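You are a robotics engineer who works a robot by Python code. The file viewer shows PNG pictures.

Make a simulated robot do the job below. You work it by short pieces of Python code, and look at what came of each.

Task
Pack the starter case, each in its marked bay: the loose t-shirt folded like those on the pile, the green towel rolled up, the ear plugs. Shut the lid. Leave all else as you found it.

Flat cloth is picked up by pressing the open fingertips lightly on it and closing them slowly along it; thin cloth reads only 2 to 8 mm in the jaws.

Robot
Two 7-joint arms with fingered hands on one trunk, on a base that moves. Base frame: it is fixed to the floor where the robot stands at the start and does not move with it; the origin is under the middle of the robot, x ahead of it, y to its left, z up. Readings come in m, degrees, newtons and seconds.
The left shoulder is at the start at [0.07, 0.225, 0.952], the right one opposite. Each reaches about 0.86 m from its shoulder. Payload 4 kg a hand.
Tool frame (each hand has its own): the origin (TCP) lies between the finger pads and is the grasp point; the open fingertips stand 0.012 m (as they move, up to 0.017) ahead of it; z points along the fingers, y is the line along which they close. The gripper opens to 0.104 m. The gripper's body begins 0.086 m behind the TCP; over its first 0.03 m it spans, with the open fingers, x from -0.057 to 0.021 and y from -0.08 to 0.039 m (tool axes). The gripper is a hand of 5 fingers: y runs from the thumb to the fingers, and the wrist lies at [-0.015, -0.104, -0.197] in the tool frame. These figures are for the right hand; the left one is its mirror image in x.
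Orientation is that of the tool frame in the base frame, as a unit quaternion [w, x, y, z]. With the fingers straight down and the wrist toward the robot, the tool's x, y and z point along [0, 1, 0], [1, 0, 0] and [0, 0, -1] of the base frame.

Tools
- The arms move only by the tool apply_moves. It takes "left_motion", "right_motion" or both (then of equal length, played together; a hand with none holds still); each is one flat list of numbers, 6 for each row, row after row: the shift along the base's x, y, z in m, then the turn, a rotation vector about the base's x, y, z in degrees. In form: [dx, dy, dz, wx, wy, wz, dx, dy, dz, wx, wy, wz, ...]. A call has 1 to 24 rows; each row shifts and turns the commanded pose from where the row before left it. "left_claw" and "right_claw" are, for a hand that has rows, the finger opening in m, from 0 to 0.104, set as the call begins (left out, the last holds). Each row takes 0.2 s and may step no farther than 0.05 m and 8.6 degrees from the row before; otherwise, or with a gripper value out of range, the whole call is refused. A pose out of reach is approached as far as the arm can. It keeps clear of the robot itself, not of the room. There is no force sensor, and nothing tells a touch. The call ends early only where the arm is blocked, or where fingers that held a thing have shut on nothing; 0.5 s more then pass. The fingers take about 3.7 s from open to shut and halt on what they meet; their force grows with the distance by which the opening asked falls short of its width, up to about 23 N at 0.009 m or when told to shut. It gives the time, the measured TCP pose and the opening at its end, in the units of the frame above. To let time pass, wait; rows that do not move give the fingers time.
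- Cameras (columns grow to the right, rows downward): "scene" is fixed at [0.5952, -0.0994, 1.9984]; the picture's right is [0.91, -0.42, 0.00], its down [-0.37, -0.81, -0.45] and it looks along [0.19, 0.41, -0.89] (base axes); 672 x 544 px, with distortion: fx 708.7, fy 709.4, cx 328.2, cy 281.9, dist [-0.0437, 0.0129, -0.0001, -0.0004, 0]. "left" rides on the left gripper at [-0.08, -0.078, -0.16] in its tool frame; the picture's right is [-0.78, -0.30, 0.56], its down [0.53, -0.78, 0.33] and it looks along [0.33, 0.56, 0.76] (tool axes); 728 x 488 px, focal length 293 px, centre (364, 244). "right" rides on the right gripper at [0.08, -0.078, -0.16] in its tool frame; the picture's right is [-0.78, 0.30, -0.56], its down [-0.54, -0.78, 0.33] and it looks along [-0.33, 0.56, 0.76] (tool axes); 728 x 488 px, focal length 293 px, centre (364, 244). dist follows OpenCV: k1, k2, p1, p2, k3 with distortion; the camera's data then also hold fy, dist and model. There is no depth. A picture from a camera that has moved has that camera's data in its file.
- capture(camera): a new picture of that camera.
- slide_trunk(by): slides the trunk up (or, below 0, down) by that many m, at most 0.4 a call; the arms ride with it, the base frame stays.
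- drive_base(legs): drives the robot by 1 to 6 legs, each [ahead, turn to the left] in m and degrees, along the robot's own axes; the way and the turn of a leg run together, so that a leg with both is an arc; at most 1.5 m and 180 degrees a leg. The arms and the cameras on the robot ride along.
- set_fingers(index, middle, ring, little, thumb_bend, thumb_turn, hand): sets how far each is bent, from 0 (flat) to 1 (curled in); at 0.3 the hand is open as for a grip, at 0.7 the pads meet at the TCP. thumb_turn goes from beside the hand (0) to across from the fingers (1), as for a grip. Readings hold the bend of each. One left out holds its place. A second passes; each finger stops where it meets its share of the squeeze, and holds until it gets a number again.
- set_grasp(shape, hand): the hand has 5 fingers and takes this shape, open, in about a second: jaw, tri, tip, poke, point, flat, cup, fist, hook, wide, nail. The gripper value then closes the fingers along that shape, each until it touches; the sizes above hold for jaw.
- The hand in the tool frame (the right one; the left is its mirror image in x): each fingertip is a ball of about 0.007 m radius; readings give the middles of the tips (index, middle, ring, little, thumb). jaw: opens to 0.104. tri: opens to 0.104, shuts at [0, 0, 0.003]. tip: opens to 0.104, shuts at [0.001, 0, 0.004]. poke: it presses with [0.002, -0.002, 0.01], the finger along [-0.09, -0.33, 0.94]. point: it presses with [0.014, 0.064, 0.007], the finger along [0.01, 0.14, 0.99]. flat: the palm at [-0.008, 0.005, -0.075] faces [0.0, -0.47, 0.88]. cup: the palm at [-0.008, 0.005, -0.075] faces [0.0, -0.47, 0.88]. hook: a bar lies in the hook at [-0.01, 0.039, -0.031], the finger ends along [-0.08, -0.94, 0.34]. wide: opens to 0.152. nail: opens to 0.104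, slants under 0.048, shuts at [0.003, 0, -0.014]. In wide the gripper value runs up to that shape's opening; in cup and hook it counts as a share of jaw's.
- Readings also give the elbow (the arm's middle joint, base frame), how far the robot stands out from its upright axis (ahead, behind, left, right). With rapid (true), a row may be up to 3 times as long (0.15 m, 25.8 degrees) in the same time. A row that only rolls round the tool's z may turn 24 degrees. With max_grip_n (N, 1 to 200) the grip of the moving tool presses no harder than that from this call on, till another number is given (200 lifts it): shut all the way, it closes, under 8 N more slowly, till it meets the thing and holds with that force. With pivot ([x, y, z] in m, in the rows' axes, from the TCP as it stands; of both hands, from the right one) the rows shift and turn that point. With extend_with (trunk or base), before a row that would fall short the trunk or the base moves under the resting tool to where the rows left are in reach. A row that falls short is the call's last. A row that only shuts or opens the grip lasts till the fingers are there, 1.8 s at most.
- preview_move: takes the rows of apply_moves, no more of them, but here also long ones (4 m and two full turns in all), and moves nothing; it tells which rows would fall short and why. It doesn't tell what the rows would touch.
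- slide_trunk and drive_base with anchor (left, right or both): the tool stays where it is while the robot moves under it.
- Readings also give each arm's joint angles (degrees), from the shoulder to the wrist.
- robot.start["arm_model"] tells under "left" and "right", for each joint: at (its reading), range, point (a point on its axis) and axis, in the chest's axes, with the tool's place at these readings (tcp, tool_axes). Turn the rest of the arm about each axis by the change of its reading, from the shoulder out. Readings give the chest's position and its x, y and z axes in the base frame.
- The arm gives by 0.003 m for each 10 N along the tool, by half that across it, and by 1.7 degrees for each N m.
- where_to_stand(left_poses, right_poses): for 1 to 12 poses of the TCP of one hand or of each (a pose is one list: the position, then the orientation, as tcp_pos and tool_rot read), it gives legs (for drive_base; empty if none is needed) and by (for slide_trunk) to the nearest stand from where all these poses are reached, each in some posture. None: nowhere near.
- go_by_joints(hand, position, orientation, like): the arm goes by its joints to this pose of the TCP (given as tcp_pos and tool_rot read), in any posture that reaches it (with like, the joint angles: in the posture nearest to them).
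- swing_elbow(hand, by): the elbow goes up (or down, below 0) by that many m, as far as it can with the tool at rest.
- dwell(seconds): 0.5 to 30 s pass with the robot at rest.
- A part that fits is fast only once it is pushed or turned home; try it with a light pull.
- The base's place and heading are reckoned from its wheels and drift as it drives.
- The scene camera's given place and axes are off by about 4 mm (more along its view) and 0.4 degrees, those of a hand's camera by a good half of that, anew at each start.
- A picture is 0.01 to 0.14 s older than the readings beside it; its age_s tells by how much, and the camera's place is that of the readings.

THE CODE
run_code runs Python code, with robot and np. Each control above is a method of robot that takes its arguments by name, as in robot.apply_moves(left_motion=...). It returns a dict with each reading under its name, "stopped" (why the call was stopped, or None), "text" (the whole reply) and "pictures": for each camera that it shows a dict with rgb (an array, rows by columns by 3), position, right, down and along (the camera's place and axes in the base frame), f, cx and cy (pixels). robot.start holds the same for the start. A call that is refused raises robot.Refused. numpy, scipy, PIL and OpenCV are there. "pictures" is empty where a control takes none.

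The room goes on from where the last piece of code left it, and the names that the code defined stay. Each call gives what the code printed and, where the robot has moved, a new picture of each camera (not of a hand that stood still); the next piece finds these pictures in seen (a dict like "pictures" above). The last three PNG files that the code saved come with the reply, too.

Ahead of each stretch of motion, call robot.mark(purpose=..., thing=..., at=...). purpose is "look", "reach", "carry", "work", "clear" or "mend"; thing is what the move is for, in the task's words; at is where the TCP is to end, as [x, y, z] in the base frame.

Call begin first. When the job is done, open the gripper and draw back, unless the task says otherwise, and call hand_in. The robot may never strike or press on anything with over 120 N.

Request:
begin()

```text
The code runs in /workdir/runs/start0.
time: 0.0
left_tcp_pos: [0.4993, 0.3713, 1.264]
left_tool_rot: [0.0, 0.707, 0.707, 0.0]
left_opening: 0.1037
left_shape: jaw
left_bend: [0.3, 0.3, 0.3, 0.3, 0.3, 0.97]
left_fingertips: [[-0.0066, 0.0579, 0.0025], [0.0111, 0.0596, 0.0031], [0.0282, 0.06, -0.0001], [0.0435, 0.0567, -0.0187], [0.0, -0.059, 0.0021]]
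left_joint angles: [155.8, 28.8, -120.8, 32.8, 116.7, -102.7, 0.1]
left_elbow: [0.201, 0.369, 1.219]
right_tcp_pos: [0.508, -0.1467, 1.2279]
right_tool_rot: [-0.001, 0.708, 0.706, 0.001]
right_opening: 0.1037
right_shape: jaw
right_bend: [0.3, 0.3, 0.3, 0.3, 0.3, 0.97]
right_fingertips: [[0.0053, 0.0575, 0.0027], [-0.0107, 0.0583, 0.0037], [-0.0282, 0.0584, 0.0], [-0.0428, 0.0571, -0.019], [0.0, -0.0581, 0.002]]
right_joint angles: [152.2, 20.3, -106.0, 56.7, 113.4, -97.4, 34.8]
right_elbow: [0.223, -0.321, 1.229]
trunk travel left (down, up): [-0.447, 0.493]
robot x, y, heading: [0.0004, 0.0002, -0.1]
stands out: [0.58, 0.27, 0.45, 0.4]
chest position: [0.0002, 0.0001, 0.9519]
chest axes: [[1.0, 0.0, -0.0001], [0.0, 1.0, -0.0001], [0.0001, 0.0001, 1.0]]
at 0 s; pictures: scene, right, left
```

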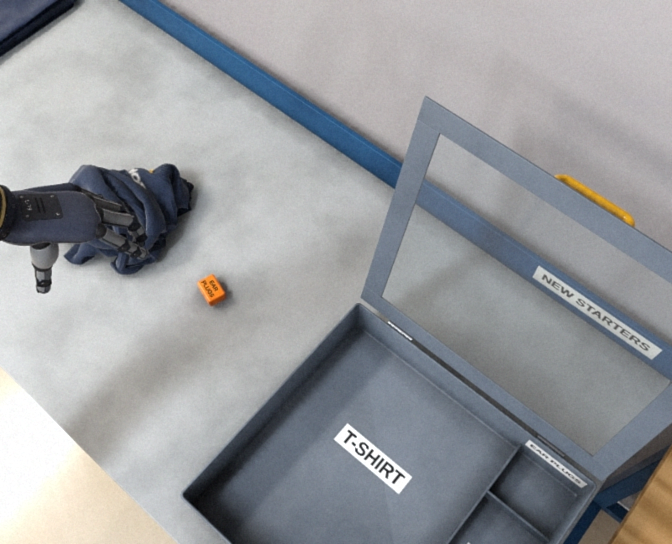

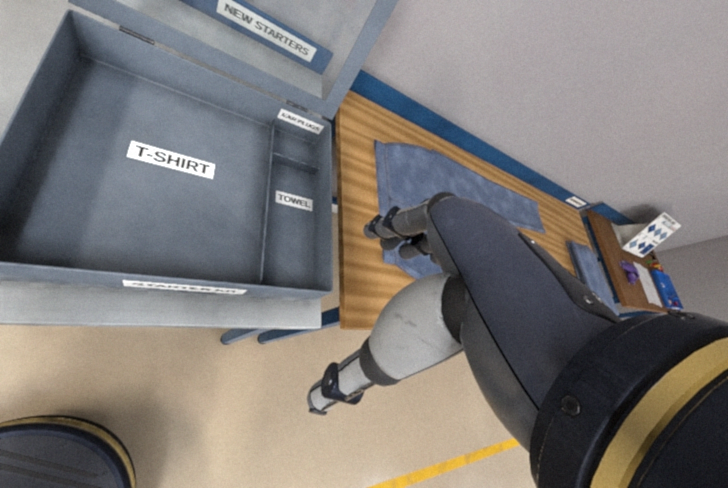

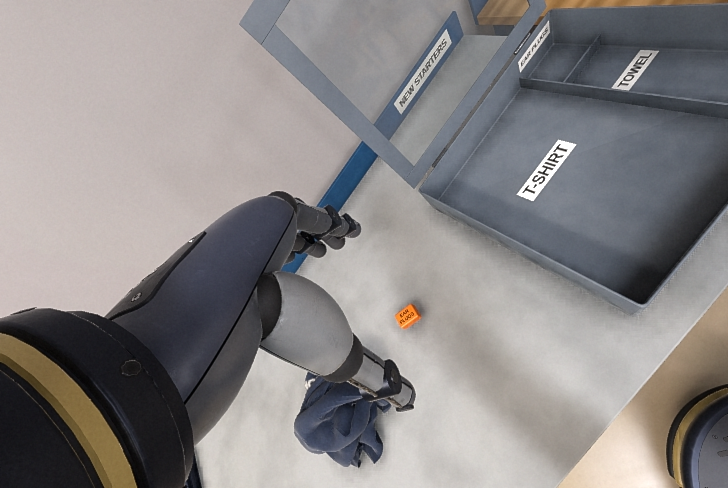

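```python
import os, json
from PIL import Image
print(os.getcwd(), os.listdir('.'))
s=robot.start
for k,v in s.items():
    if k not in('pictures','text'): print(k, v)
for k,p in s['pictures'].items():
    print(k,{a:b for a,b in p.items() if a!='rgb'})
    Image.fromarray(p['rgb']).resize((p['rgb'].shape[1]*2,p['rgb'].shape[0]*2),Image.LANCZOS).save(f'{k}0.png')
print([a for a in dir(robot) if not a.startswith('_')])
```

```text
/workdir/runs/start0 ['now.json', '.link', '.new', '.mark', '.shown', 'printed.txt', 'pics']
stopped None
time 0.0
left_tcp_pos [0.4993, 0.3713, 1.264]
left_tool_rot [0.0, 0.707, 0.707, 0.0]
left_opening 0.1037
left_shape jaw
left_bend [0.3, 0.3, 0.3, 0.3, 0.3, 0.97]
left_fingertips [[-0.0066, 0.0579, 0.0025], [0.0111, 0.0596, 0.0031], [0.0282, 0.06, -0.0001], [0.0435, 0.0567, -0.0187], [0.0, -0.059, 0.0021]]
left_joint angles [155.8, 28.8, -120.8, 32.8, 116.7, -102.7, 0.1]
left_elbow [0.201, 0.369, 1.219]
right_tcp_pos [0.508, -0.1467, 1.2279]
right_tool_rot [-0.001, 0.708, 0.706, 0.001]
right_opening 0.1037
right_shape jaw
right_bend [0.3, 0.3, 0.3, 0.3, 0.3, 0.97]
right_fingertips [[0.0053, 0.0575, 0.0027], [-0.0107, 0.0583, 0.0037], [-0.0282, 0.0584, 0.0], [-0.0428, 0.0571, -0.019], [0.0, -0.0581, 0.002]]
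right_joint angles [152.2, 20.3, -106.0, 56.7, 113.4, -97.4, 34.8]
right_elbow [0.223, -0.321, 1.229]
trunk travel left (down, up) [-0.447, 0.493]
robot x, y, heading [0.0004, 0.0002, -0.1]
stands out [0.58, 0.27, 0.45, 0.4]
chest position [0.0002, 0.0001, 0.9519]
chest axes [[1.0, 0.0, -0.0001], [0.0, 1.0, -0.0001], [0.0001, 0.0001, 1.0]]
arm_model {'left': {'at': [155.84, 28.82, -120.83, 32.81, 116.71, -102.73, 0.14], 'range': [[-66.0, 170.0], [-23.0, 147.0], [-147.0, 147.0], [2.0, 144.0], [-164.0, 164.0], [-115.0, 115.0], [-172.0, 172.0]], 'point': [[0.0699, 0.1549, 0.0001], [0.0699, 0.2249, 0.0001], [0.1053, 0.2726, 0.0792], [0.2009, 0.369, 0.2673], [0.2582, 0.3866, 0.3488], [0.3945, 0.386, 0.5096], [0.4276, 0.386, 0.4657]], 'axis': [[0.0, -1.0, -0.0001], [-0.9125, 0.0, 0.4091], [-0.3584, -0.4821, -0.7995], [0.6824, 0.4491, -0.5768], [-0.6465, 0.0025, -0.7629], [-0.002, -1.0, -0.0016], [-0.6018, -0.0001, 0.7987]], 'slides': [False, False, False, False, False, False, False], 'tcp': [0.4989, 0.3711, 0.3124], 'tool_axes': [[0.0001, 1.0, 0.0002], [1.0, -0.0001, -0.0001], [-0.0001, 0.0002, -1.0]]}, 'right': {'at': [152.17, 20.26, -105.98, 56.7, 113.37, -97.37, 34.79], 'range': [[-66.0, 170.0], [-23.0, 147.0], [-147.0, 147.0], [2.0, 144.0], [-164.0, 164.0], [-115.0, 115.0], [-172.0, 172.0]], 'point': [[0.0699, -0.1551, 0.0001], [0.0699, -0.2251, 0.0001], [0.1132, -0.2594, 0.0822], [0.2223, -0.3213, 0.2772], [0.2822, -0.2811, 0.3482], [0.4031, -0.1623, 0.4734], [0.4362, -0.1622, 0.4295]], 'axis': [[0.0, -1.0, -0.0001], [0.8844, 0.0, -0.4668], [0.4379, -0.3463, 0.8297], [-0.8058, 0.2582, 0.533], [0.5737, 0.5637, 0.5942], [0.4546, -0.8226, 0.3415], [0.6021, 0.0012, -0.7984]], 'slides': [False, False, False, False, False, False, False], 'tcp': [0.5077, -0.1469, 0.2762], 'tool_axes':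 [[0.0013, 1.0, 0.0025], [1.0, -0.0013, 0.0003], [0.0003, 0.0025, -1.0]]}}
scene {'position': array([ 0.5952, -0.0994,  1.9984]), 'right': array([ 0.9078, -0.4194,  0.    ]), 'down': array([-0.3748, -0.8113, -0.4486]), 'along': array([ 0.1881,  0.4072, -0.8937]), 'f': 708.7, 'cx': 328.2, 'cy': 281.9, 'fy': 709.4, 'dist': array([-0.0437,  0.0129, -0.0001, -0.0004,  0.    ]), 'model': 'radial', 'age_s': 0.036}
right {'position': array([ 0.4304, -0.0662,  1.3876]), 'right': array([ 0.2954, -0.7788,  0.5534]), 'down': array([-0.7774, -0.5327, -0.3345]), 'along': array([ 0.5553, -0.3314, -0.7628]), 'f': 292.8, 'cx': 364.0, 'cy': 244.0, 'age_s': 0.034}
left {'position': array([0.421 , 0.2898, 1.4229]), 'right': array([-0.2962, -0.775 , -0.5582]), 'down': array([-0.7772,  0.5353, -0.3307]), 'along': array([ 0.5551,  0.3359, -0.7609]), 'f': 292.8, 'cx': 364.0, 'cy': 244.0, 'age_s': 0.037}
['Refused', 'start']
at 0 s; pictures: scene0.png, right0.png, left0.png
```

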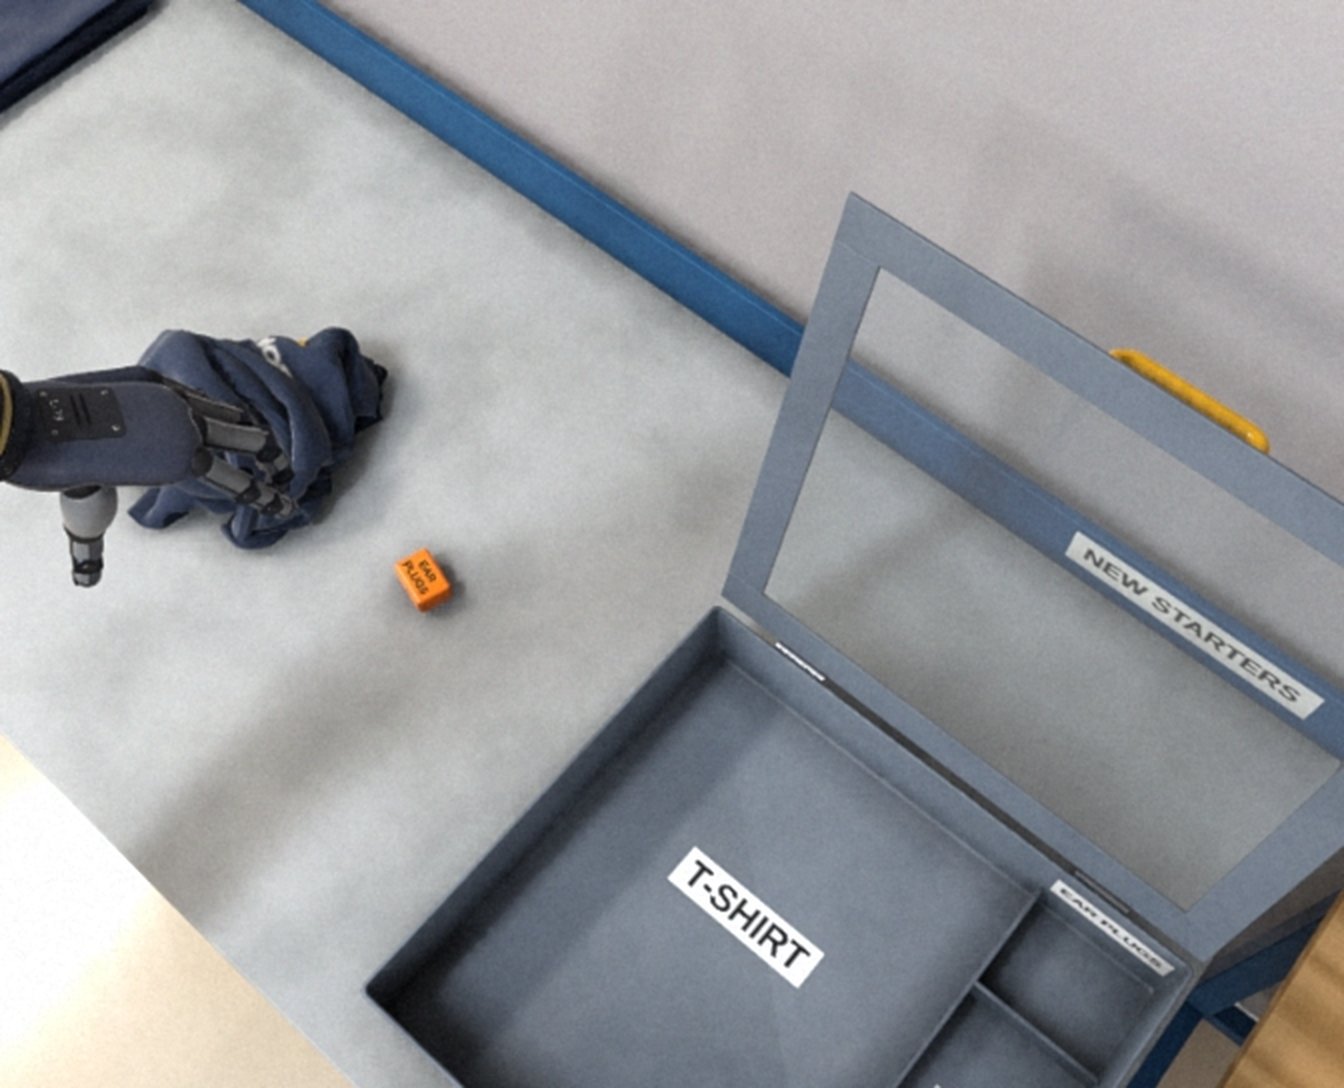

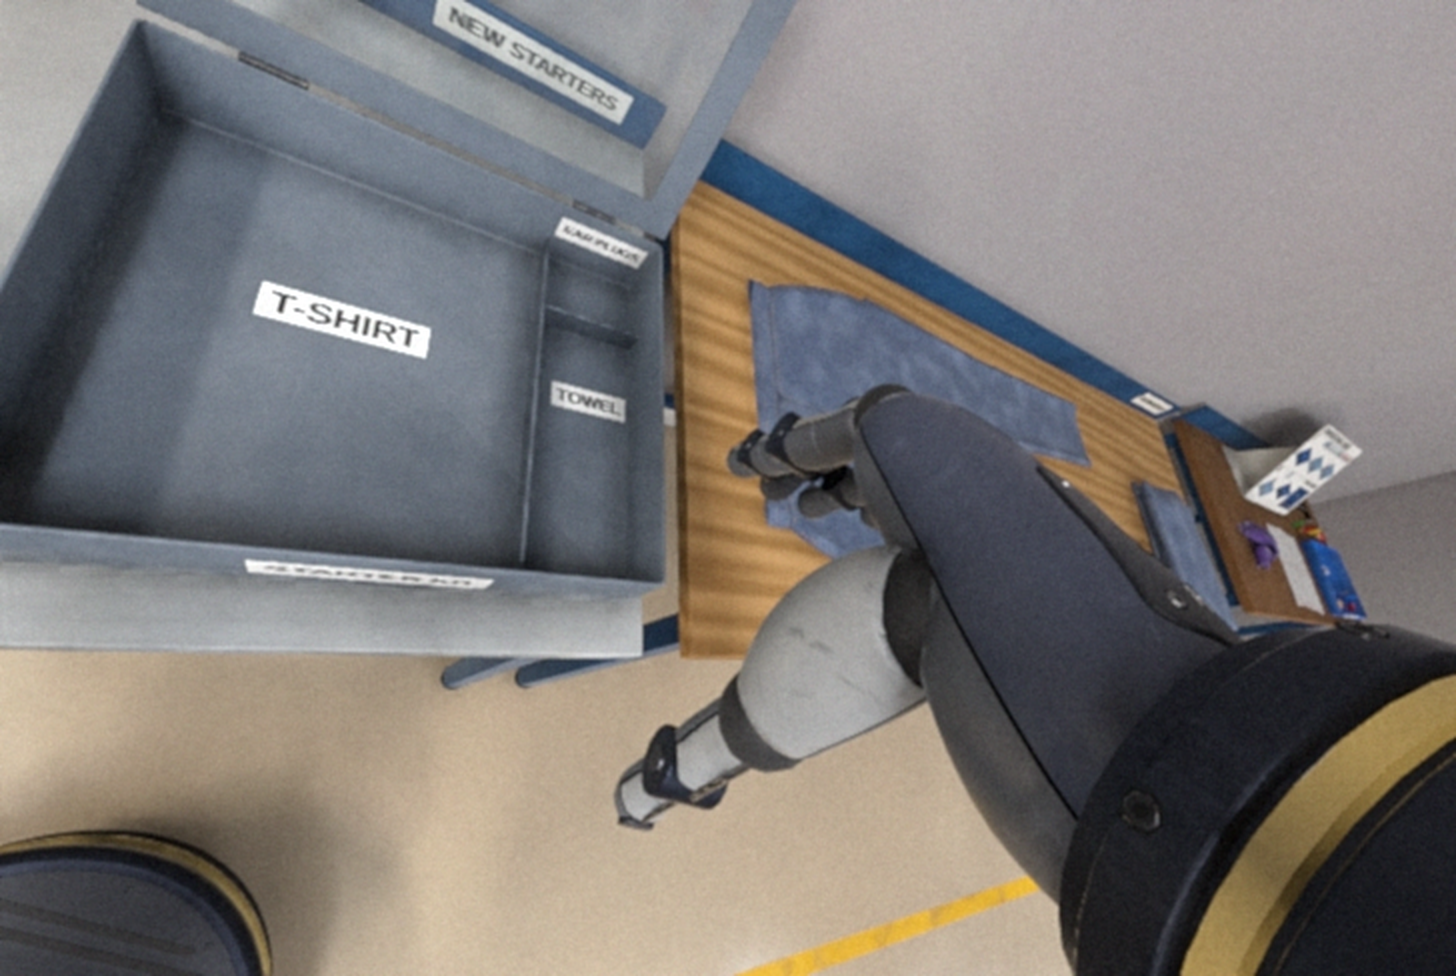

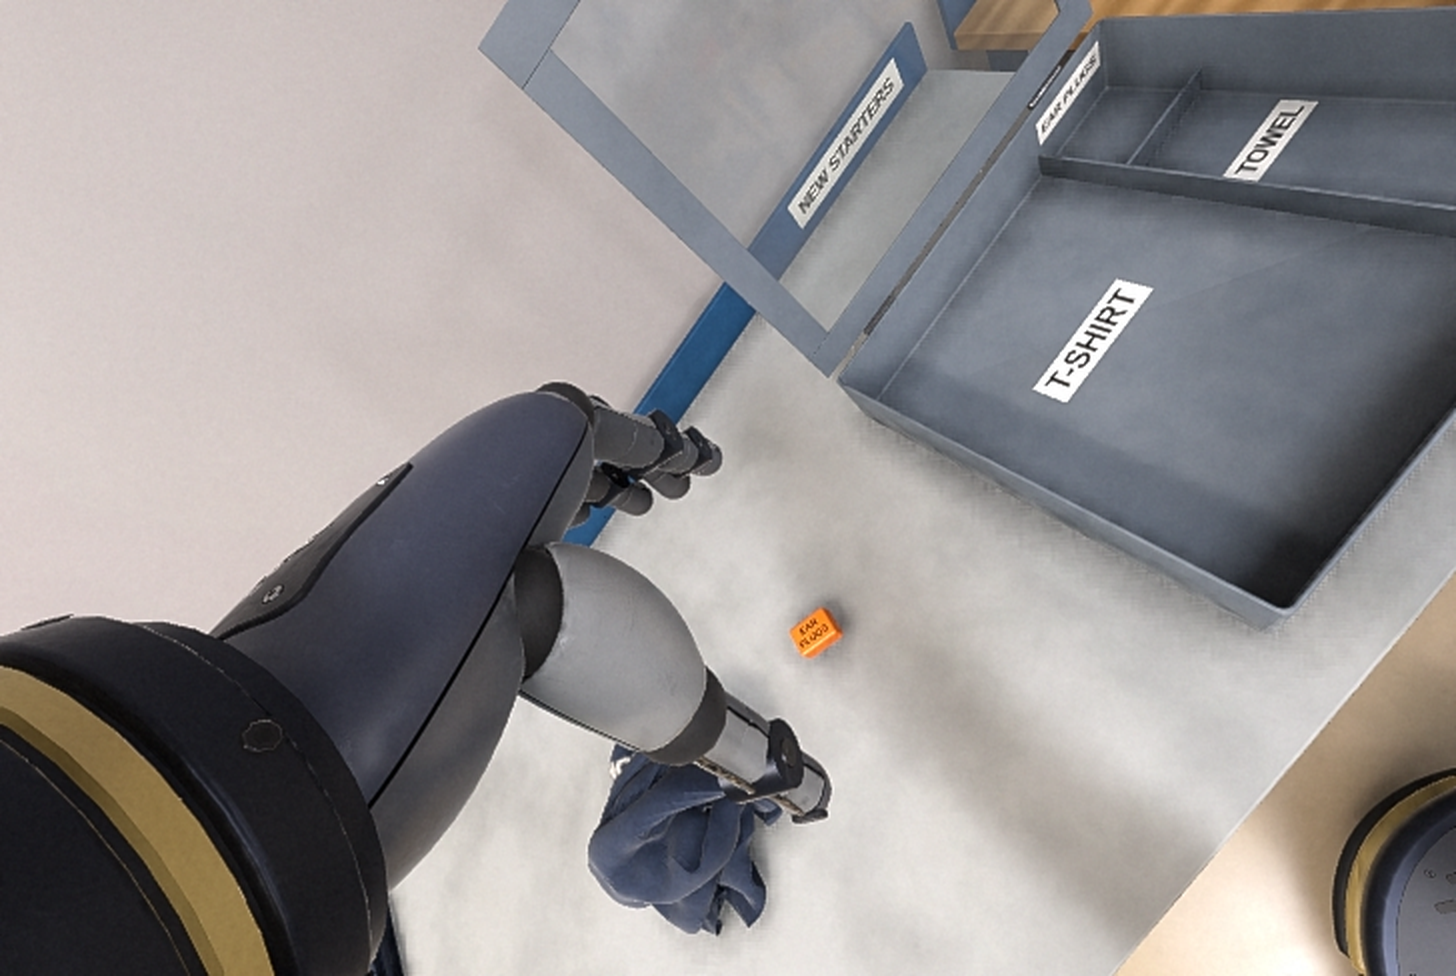

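```python
import cv2
from scipy.spatial.transform import Rotation as Rot
np.set_printoptions(precision=4,suppress=True,linewidth=160)
def ray(p,uv):
    u,v=uv
    if 'dist' in p and p.get('dist') is not None:
        K=np.array([[p['f'],0,p['cx']],[0,p.get('fy',p['f']),p['cy']],[0,0,1]])
        x,y=cv2.undistortPoints(np.array([[[u,v]]],float),K,np.array(p['dist'],float))[0,0]
    else:
        x,y=(u-p['cx'])/p['f'],(v-p['cy'])/p['f']
    d=np.array(p['along'])+x*np.array(p['right'])+y*np.array(p['down'])
    return np.array(p['position']),d/np.linalg.norm(d)
def onz(p,uv,z):
    o,d=ray(p,uv); return o+d*(z-o[2])/d[2]
def proj(p,P):
    P=np.atleast_2d(np.array(P,float))-p['position']
    x=P@p['right'];y=P@p['down'];z=P@p['along']
    z=np.where(z<1e-3,np.nan,z)
    x=x/z;y=y/z
    if p.get('dist') is not None:
        k1,k2,p1,p2,k3=p['dist']; r2=x*x+y*y; f=1+k1*r2+k2*r2**2+k3*r2**3
        x,y=x*f+2*p1*x*y+p2*(r2+2*x*x), y*f+p1*(r2+2*y*y)+2*p2*x*y
    return np.stack([p['cx']+p['f']*x,p['cy']+p.get('fy',p['f'])*y],-1)
def tri(*obs):
    A=np.zeros((3,3));b=np.zeros(3);rs=[]
    for p,uv in obs:
        o,d=ray(p,uv);M=np.eye(3)-np.outer(d,d);A+=M;b+=M@o;rs.append((o,M))
    X=np.linalg.solve(A,b)
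    return X,[round(float(np.linalg.norm(M@(X-o))),4) for o,M in rs]
P0=robot.start['pictures'];S0,L0,R0=P0['scene'],P0['left'],P0['right']
h=lambda u,v:(u/2-0.25,v/2-0.25)
print('plugs top',tri((S0,h(422,577)),(L0,h(813,632))))
print('case rim front-left',tri((S0,h(367,990)),(L0,h(1285,612))))
print('case rim back-left',tri((S0,h(718,607)),(L0,h(839,380)),(R0,h(139,20))))
print('case floor back-left',tri((S0,h(724,655)),(L0,h(884,397)),(R0,h(163,110))))
print('case rim back-right',tri((S0,h(1198,962)),(L0,h(1095,20)),(R0,h(663,243))))
print('lid top-left',tri((S0,h(852,191)),(L0,h(478,47))))
print('label TS tl',tri((S0,h(695,848)),(L0,h(1033,388)),(R0,h(262,282))))
print('label TS br',tri((S0,h(802,987)),(L0,h(1153,289)),(R0,h(426,358))))
print('divider T',tri((S0,h(977,984)),(L0,h(1130,163)),(R0,h(547,308))))
print('divider back',tri((S0,h(1036,886)),(L0,h(1040,157)),(R0,h(547,252))))
print('NS label',tri((S0,h(1076,533)),(L0,h(787,207))))
```

```text
plugs top (array([0.6413, 0.5327, 0.7908]), [0.0005, 0.0005])
case rim front-left (array([0.4691, 0.1732, 0.8649]), [0.0034, 0.0034])
case rim back-left (array([0.8574, 0.3529, 0.8793]), [0.0048, 0.0025, 0.0054])
case floor back-left (array([0.8493, 0.331 , 0.8142]), [0.0116, 0.0087, 0.0125])
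case rim back-right (array([ 1.0686, -0.0833,  0.8731]), [0.003, 0.0036, 0.0014])
lid top-left (array([0.9633, 0.403 , 1.3064]), [0.0004, 0.0004])
label TS tl (array([0.76  , 0.1904, 0.792 ]), [0.0052, 0.0014, 0.0062])
label TS br (array([0.7899, 0.0458, 0.7849]), [0.0055, 0.004, 0.0062])
divider T (array([ 0.9171, -0.0183,  0.8164]), [0.0034, 0.0034, 0.0041])
divider back (array([1.0067, 0.0267, 0.807 ]), [0.0056, 0.0061, 0.0082])
NS label (array([1.199 , 0.2905, 0.8535]), [0.0004, 0.0004])
at 0 s; pictures: none, as the robot has not moved
```

```python
from PIL import ImageDraw
TH=np.radians(24.8)
U=np.array([np.cos(TH),np.sin(TH),0]);V=np.array([-np.sin(TH),np.cos(TH),0]);Z=np.array([0,0,1.])
def T(u,v,z): return u*U+v*V+z*Z
def Tinv(P): P=np.array(P,float); return np.array([P@U,P@V,P[2]])
def topview(p,z,ur,vr,res=0.002,grid=0.1,gamma=1.0,name=None):
    us=np.arange(ur[1],ur[0],-res);vs=np.arange(vr[1],vr[0],-res)
    vv,uu=np.meshgrid(vs,us)
    Pw=uu.reshape(-1,1)*U+vv.reshape(-1,1)*V+z*Z
    q=np.nan_to_num(proj(p,Pw),nan=-1e4).reshape(len(us),len(vs),2).astype(np.float32)
    if p.get('dist') is not None:
        d=Pw-p['position']; c=(d@p['along'])/np.linalg.norm(d,axis=1); q[(c<0.75).reshape(q.shape[:2])]=-1e4
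    im=cv2.remap(p['rgb'],q[...,0],q[...,1],cv2.INTER_CUBIC)
    if gamma!=1: im=(255*(im/255.)**gamma).astype(np.uint8)
    im=Image.fromarray(im);d=ImageDraw.Draw(im,'RGBA')
    if grid:
        for u in np.arange(np.ceil(ur[0]/grid)*grid,ur[1],grid):
            y=(ur[1]-u)/res;d.line([(0,y),(im.width,y)],fill=(255,255,0,70));d.text((2,y),f'{u:.2f}',fill=(255,0,0,255))
        for v in np.arange(np.ceil(vr[0]/grid)*grid,vr[1],grid):
            x=(vr[1]-v)/res;d.line([(x,0),(x,im.height)],fill=(255,255,0,70));d.text((x+2,2),f'{v:.2f}',fill=(255,0,0,255))
    if name: im.save(name)
    return im
topview(S0,0.77,(0.2,1.5),(-0.8,1.6),name='a.png')
topview(L0,0.77,(0.2,1.5),(-0.8,1.6),name='b.png')
topview(R0,0.77,(-0.2,1.5),(-3.0,0.4),res=0.003,name='c.png')
```

```text
at 0 s; pictures: a.png, b.png, c.png
```

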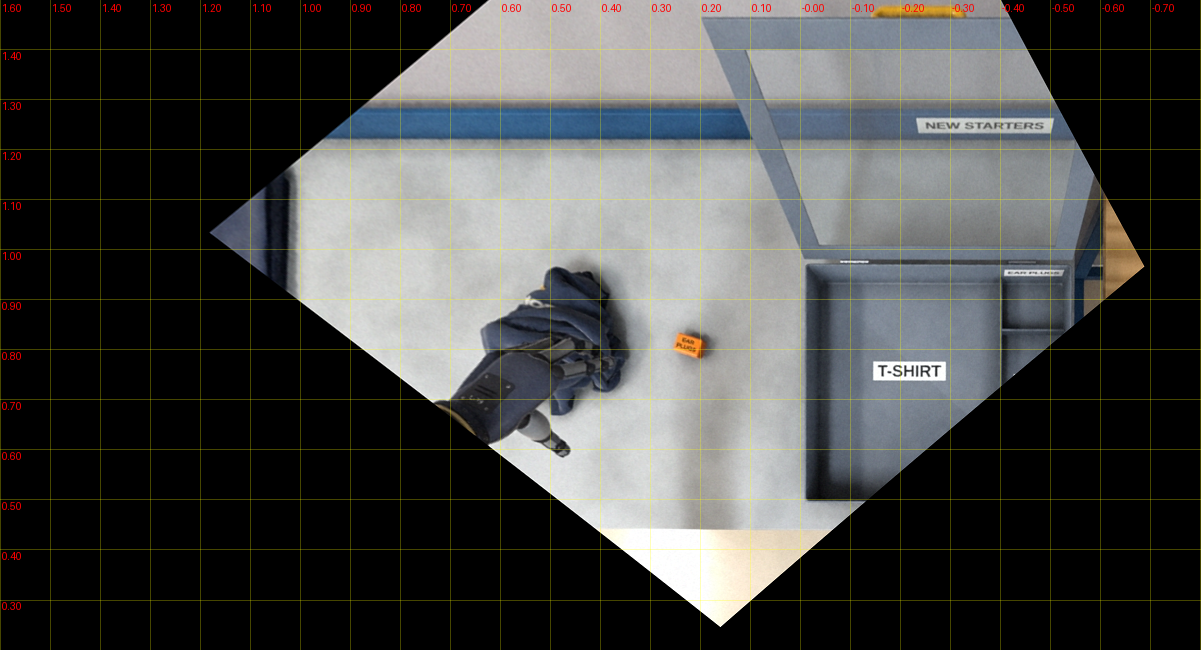

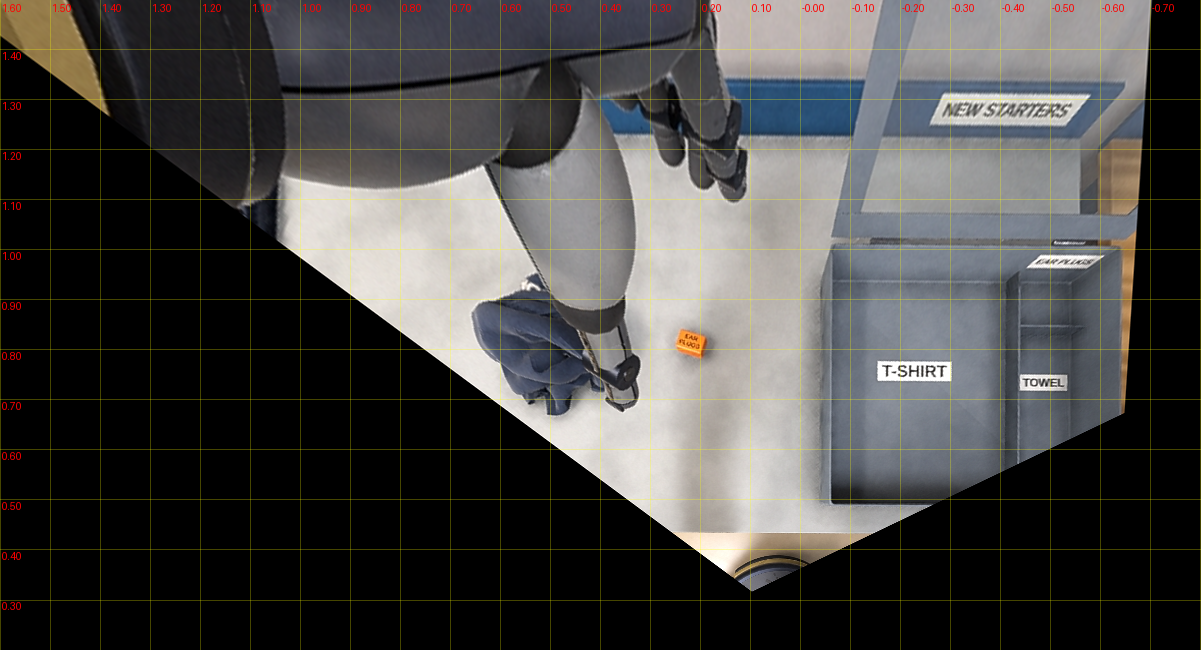

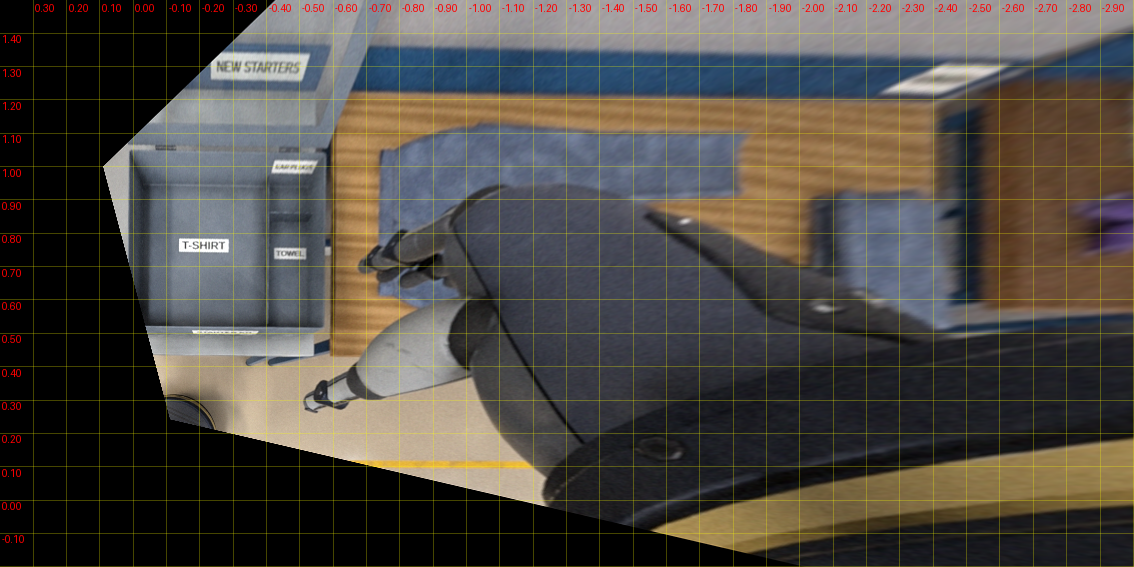

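```python
import time
def show(r):
    keys=['stopped','time','left_tcp_pos','left_tool_rot','left_opening','right_tcp_pos','right_tool_rot','right_opening','robot x, y, heading','chest position']
    print({k:r.get(k) for k in keys})
robot.mark(purpose='reach',thing='loose t-shirt',at=[0.40,0.93,1.2])
r=robot.drive_base(legs=[[0,100]])
print(r['text'])
```

```text
time: 4.5
left_tcp_pos: [-0.4547, 0.4251, 1.2637]
left_tool_rot: [0.001, -0.09, 0.996, 0.0]
left_opening: 0.1037
left_shape: jaw
left_bend: [0.3, 0.3, 0.3, 0.3, 0.3, 0.97]
left_fingertips: [[-0.0066, 0.0579, 0.0025], [0.0111, 0.0596, 0.0031], [0.0282, 0.06, -0.0001], [0.0435, 0.0567, -0.0187], [0.0, -0.059, 0.0021]]
left_joint angles: [155.8, 28.9, -120.6, 32.9, 116.6, -102.7, 0.2]
left_elbow: [-0.399, 0.132, 1.219]
right_tcp_pos: [0.0535, 0.5261, 1.2277]
right_tool_rot: [-0.001, -0.089, 0.996, 0.0]
right_opening: 0.1037
right_shape: jaw
right_bend: [0.3, 0.3, 0.3, 0.3, 0.3, 0.97]
right_fingertips: [[0.0053, 0.0575, 0.0027], [-0.0107, 0.0583, 0.0037], [-0.0282, 0.0584, 0.0], [-0.0428, 0.0571, -0.019], [0.0, -0.0581, 0.002]]
right_joint angles: [152.1, 20.3, -105.8, 56.8, 113.2, -97.4, 34.8]
right_elbow: [0.277, 0.277, 1.229]
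trunk travel left (down, up): [-0.447, 0.493]
robot x, y, heading: [0.0014, -0.0003, 100.1]
stands out: [0.58, 0.27, 0.45, 0.4]
chest position: [-0.0001, 0.0001, 0.9519]
chest axes: [[-0.179, 0.9838, -0.0001], [-0.9838, -0.179, -0.0002], [-0.0003, 0.0001, 1.0]]
at 4 s; pictures: scene, right, left
```

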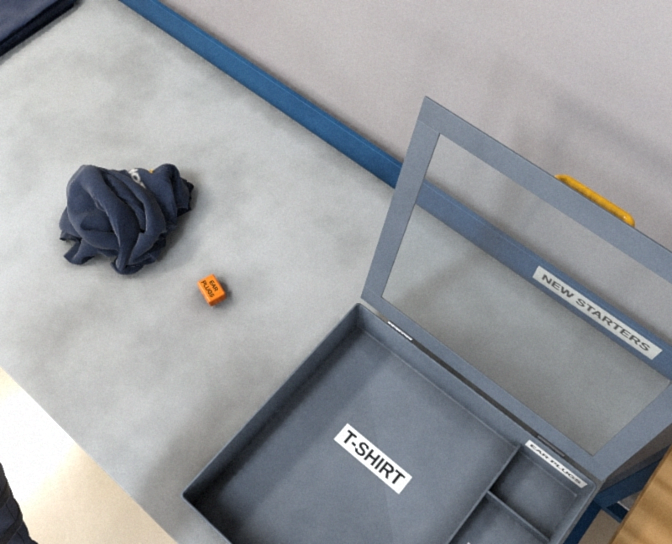

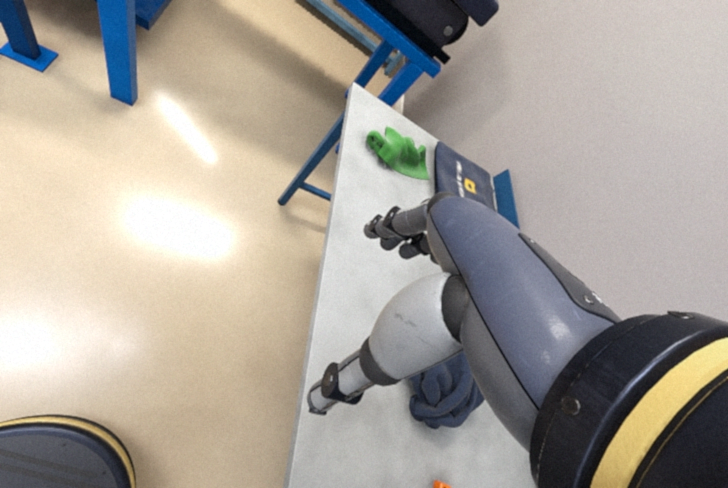

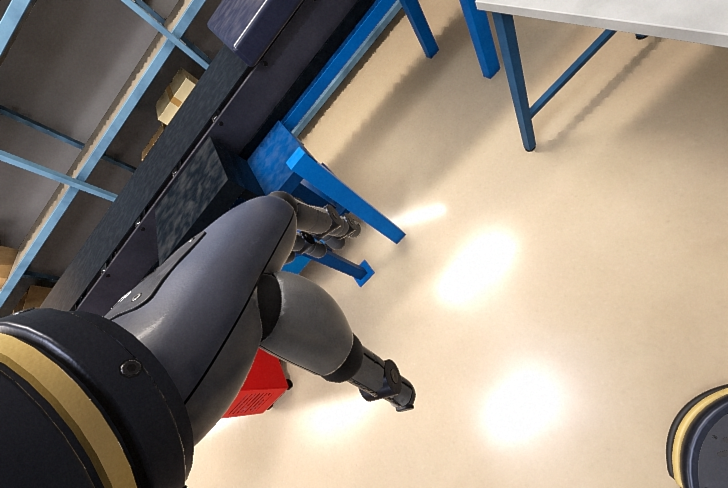

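```python
P1=dict(seen)
topview(seen['right'],0.77,(0.2,1.5),(0.0,2.0),name='a.png')
def crop(p,box,s=4,gamma=1.0,name='b.png'):
    im=p['rgb'] if isinstance(p,dict) else p
    if gamma!=1: im=(255*(im/255.)**gamma).astype(np.uint8)
    im=Image.fromarray(im).crop(box);im=im.resize((int(im.width*s),int(im.height*s)),Image.BICUBIC)
    if name: im.save(name)
    return im
crop(seen['right'],(340,90,540,240),6,name='b.png')
crop(seen['scene'],(40,145,220,295),7,gamma=0.6,name='c.png')
```

```text
at 4 s; pictures: a.png, b.png, c.png
```

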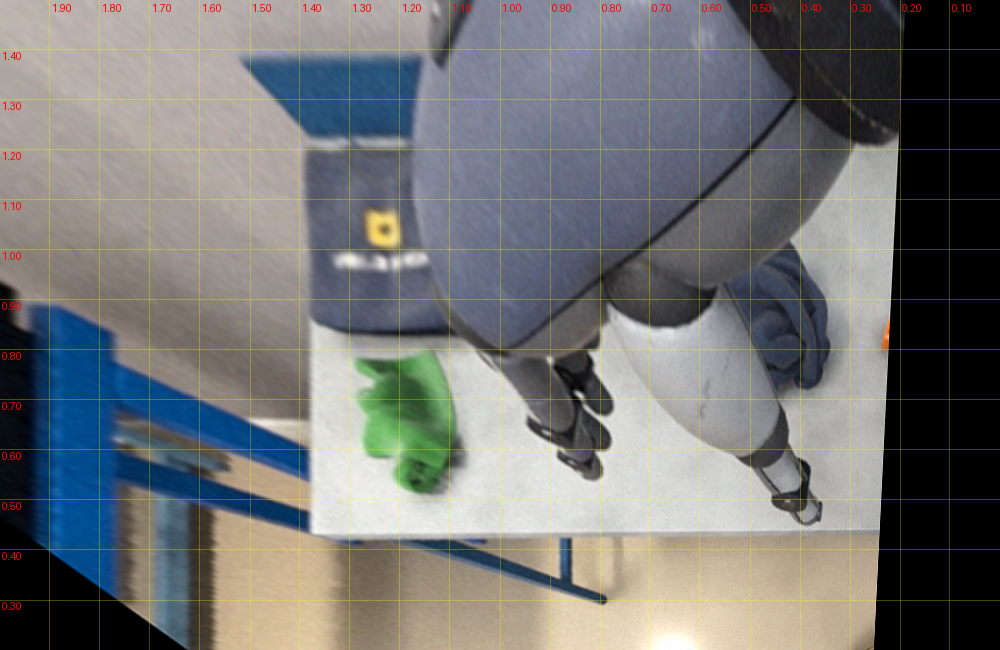

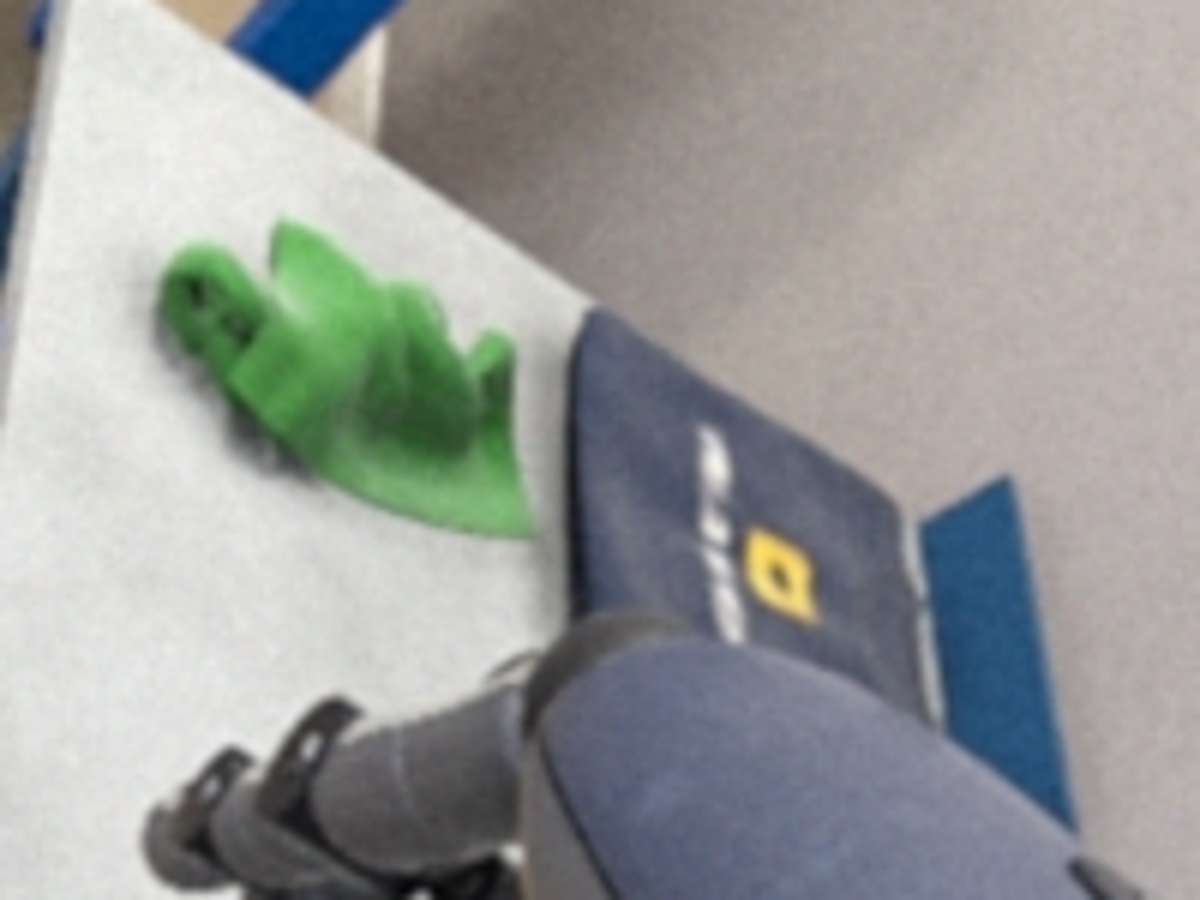

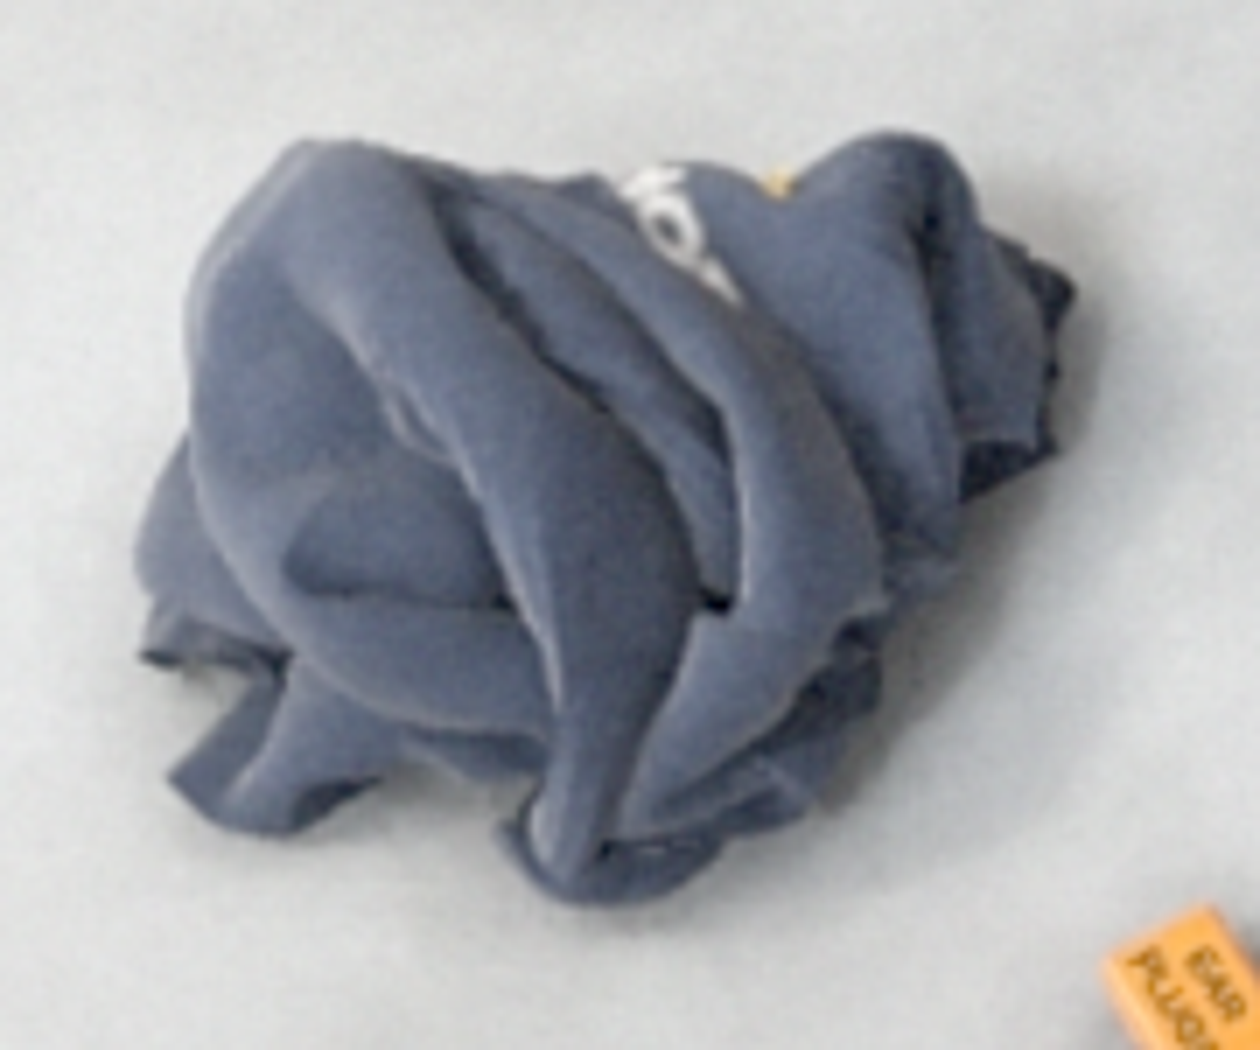

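```python
from matplotlib.path import Path
```

```text
Traceback (most recent call last):
  File "code6", line 2, in <module>
    from matplotlib.path import Path
ModuleNotFoundError: No module named 'matplotlib'
at 4 s; pictures: none, as the robot has not moved
```

```python
polyR=np.array([(363,228),(395,207),(440,193),(500,215),(560,265),(620,318),(680,310),(728,325),(728,488),(530,488),(530,455),(490,405),(465,355),(385,385),(325,415),(307,405),(320,375),(360,345),(390,295),(440,272),(430,255),(400,258)],np.int32)
MASK={'right':cv2.fillPoly(np.zeros((488,728),np.uint8),[polyR],1)}
MASK['left']=MASK['right'][:,::-1].copy()
def q2R(q): return Rot.from_quat([q[1],q[2],q[3],q[0]]).as_matrix()
def R2q(R): x,y,z,w=Rot.from_matrix(R).as_quat(); return [float(w),float(x),float(y),float(z)]
CAM={}
for hnd in('left','right'):
    Rt=q2R(robot.start[hnd+'_tool_rot']);p=P0[hnd]
    CAM[hnd]=dict(position=Rt.T@(p['position']-np.array(robot.start[hnd+'_tcp_pos'])),right=Rt.T@p['right'],down=Rt.T@p['down'],along=Rt.T@p['along'])
def camat(hnd,pos,Rt):
    c=CAM[hnd];return dict(position=np.array(pos)+Rt@c['position'],right=Rt@c['right'],down=Rt@c['down'],along=Rt@c['along'],f=292.8,cx=364.,cy=244.)
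def vis(hnd,c,P):
    q=proj(c,P);out=[]
    for a in q:
        ok=np.isfinite(a).all() and 0<=a[0]<728 and 0<=a[1]<488
        out.append(0 if not ok else (0 if MASK[hnd][int(a[1]),int(a[0])] else 1))
    return np.array(out),q
Rz=lambda a:Rot.from_euler('z',a,degrees=True).as_matrix()
pile=np.array([T(u,v,0.82) for u in np.linspace(.82,1.16,5) for v in np.linspace(1.03,1.33,5)])
base=np.array([np.cos(np.radians(100.1)),np.sin(np.radians(100.1)),0])*0.56
print(Tinv(base))
for hd in range(100,20,-10):
    for hnd in('left','right'):
        c=camat(hnd,base+Rz(hd)@np.array(robot.start[hnd+'_tcp_pos']),Rz(hd)@q2R(robot.start[hnd+'_tool_rot']))
        v_,q=vis(hnd,c,pile);print(hd,hnd,v_.sum(),q[12],Tinv(c['position']))
```

```text
[0.1421 0.5417 0.    ]
100 left 0 [1114.2076 -253.1196] [-0.0305  1.0227  1.4229]
100 right 2 [454.9765 309.5443] [0.3161 0.9409 1.3876]
90 left 0 [ 852.5491 -138.0964] [0.0556 1.0454 1.4229]
90 right 7 [423.522  254.1134] [0.3827 0.9046 1.3876]
80 left 4 [691.7439 -55.8822] [0.1444 1.0528 1.4229]
80 right 16 [386.0853 203.0769] [0.4421 0.8573 1.3876]
70 left 14 [582.5181  10.4763] [0.2331 1.0446 1.4229]
70 right 25 [340.6466 154.4135] [0.4924 0.8004 1.3876]
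60 left 24 [503.3026  68.7766] [0.3191 1.0212 1.4229]
60 right 25 [283.9779 106.2331] [0.532  0.7357 1.3876]
50 left 25 [443.2102 123.3958] [0.3996 0.9831 1.4229]
50 right 23 [210.7058  56.4055] [0.5597 0.665  1.3876]
40 left 24 [396.2134 177.3122] [0.4724 0.9317 1.4229]
40 right 13 [111.2726   1.9812] [0.5748 0.5906 1.3876]
30 left 18 [358.7885 233.0128] [0.5351 0.8684 1.4229]
30 right 3 [-33.0356 -62.0542] [0.5767 0.5148 1.3876]
at 4 s; pictures: none, as the robot has not moved
```

```python
r=robot.drive_base(legs=[[0.56,0],[0,-45]])
show(r)
```

```text
{'stopped': None, 'time': 10.1, 'left_tcp_pos': [-0.1256, 1.1698, 1.2639], 'left_tool_rot': [0.0, 0.292, 0.956, 0.0], 'left_opening': 0.1037, 'right_tcp_pos': [0.3088, 0.8877, 1.2273], 'right_tool_rot': [-0.001, 0.292, 0.956, 0.0], 'right_opening': 0.1037, 'robot x, y, heading': [-0.0961, 0.5506, 56.0], 'chest position': [-0.0969, 0.5484, 0.9519]}
at 10 s; pictures: scene, right, left
```

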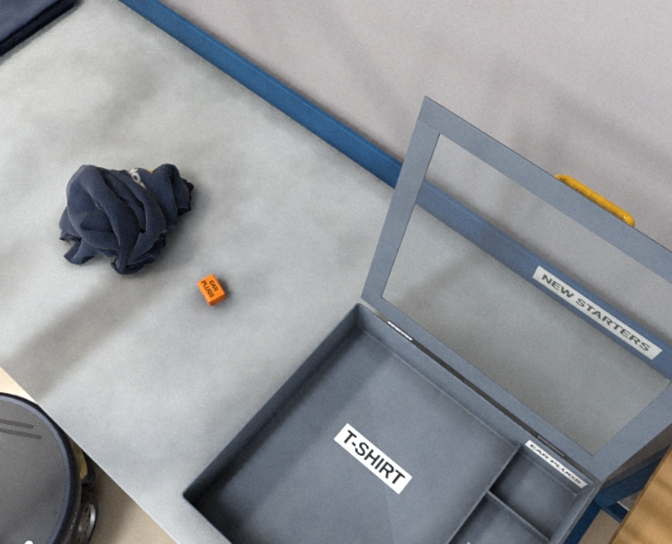

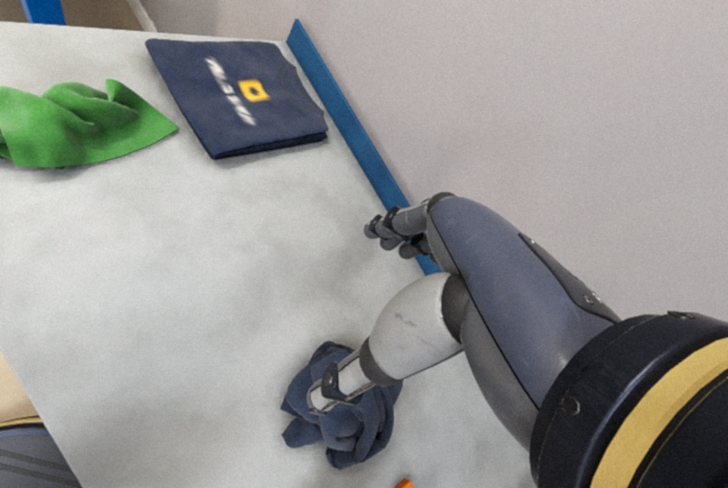

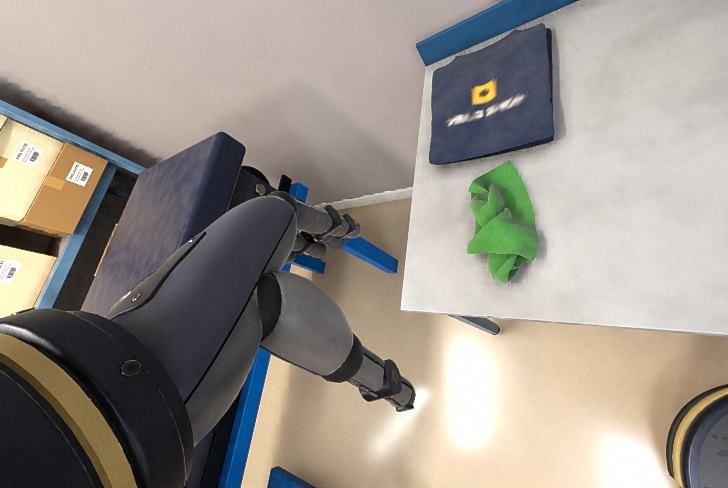

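```python
P2=dict(seen);L,R=P2['left'],P2['right']
for nm,a,b in [('near-right',(554,137),(212,156)),('near-left',(429,160),(146,41)),('far-right',(549,27),(326,128)),('logo',(484,93),(253,91)),('towel corner',(510,160),(178,129))]:
    X,e=tri((L,a),(R,b));print(nm,Tinv(X),e)
topview(L,0.805,(0.45,1.25),(0.9,1.45),res=0.0008,gamma=0.7,name='a.png')
crop(R,(130,20,350,180),6,gamma=0.6,name='b.png')
crop(L,(410,10,580,300),4,gamma=0.7,name='c.png')
```

```text
near-right [0.7976 1.0202 0.8213] [0.0, 0.0]
near-left [0.7998 1.2855 0.8332] [0.0032, 0.0032]
far-right [1.0911 1.0192 0.8443] [0.006, 0.006]
logo [0.9669 1.1589 0.8291] [0.0005, 0.0005]
towel corner [0.7753 1.1045 0.8012] [0.0018, 0.0018]
at 10 s; pictures: a.png, b.png, c.png
```

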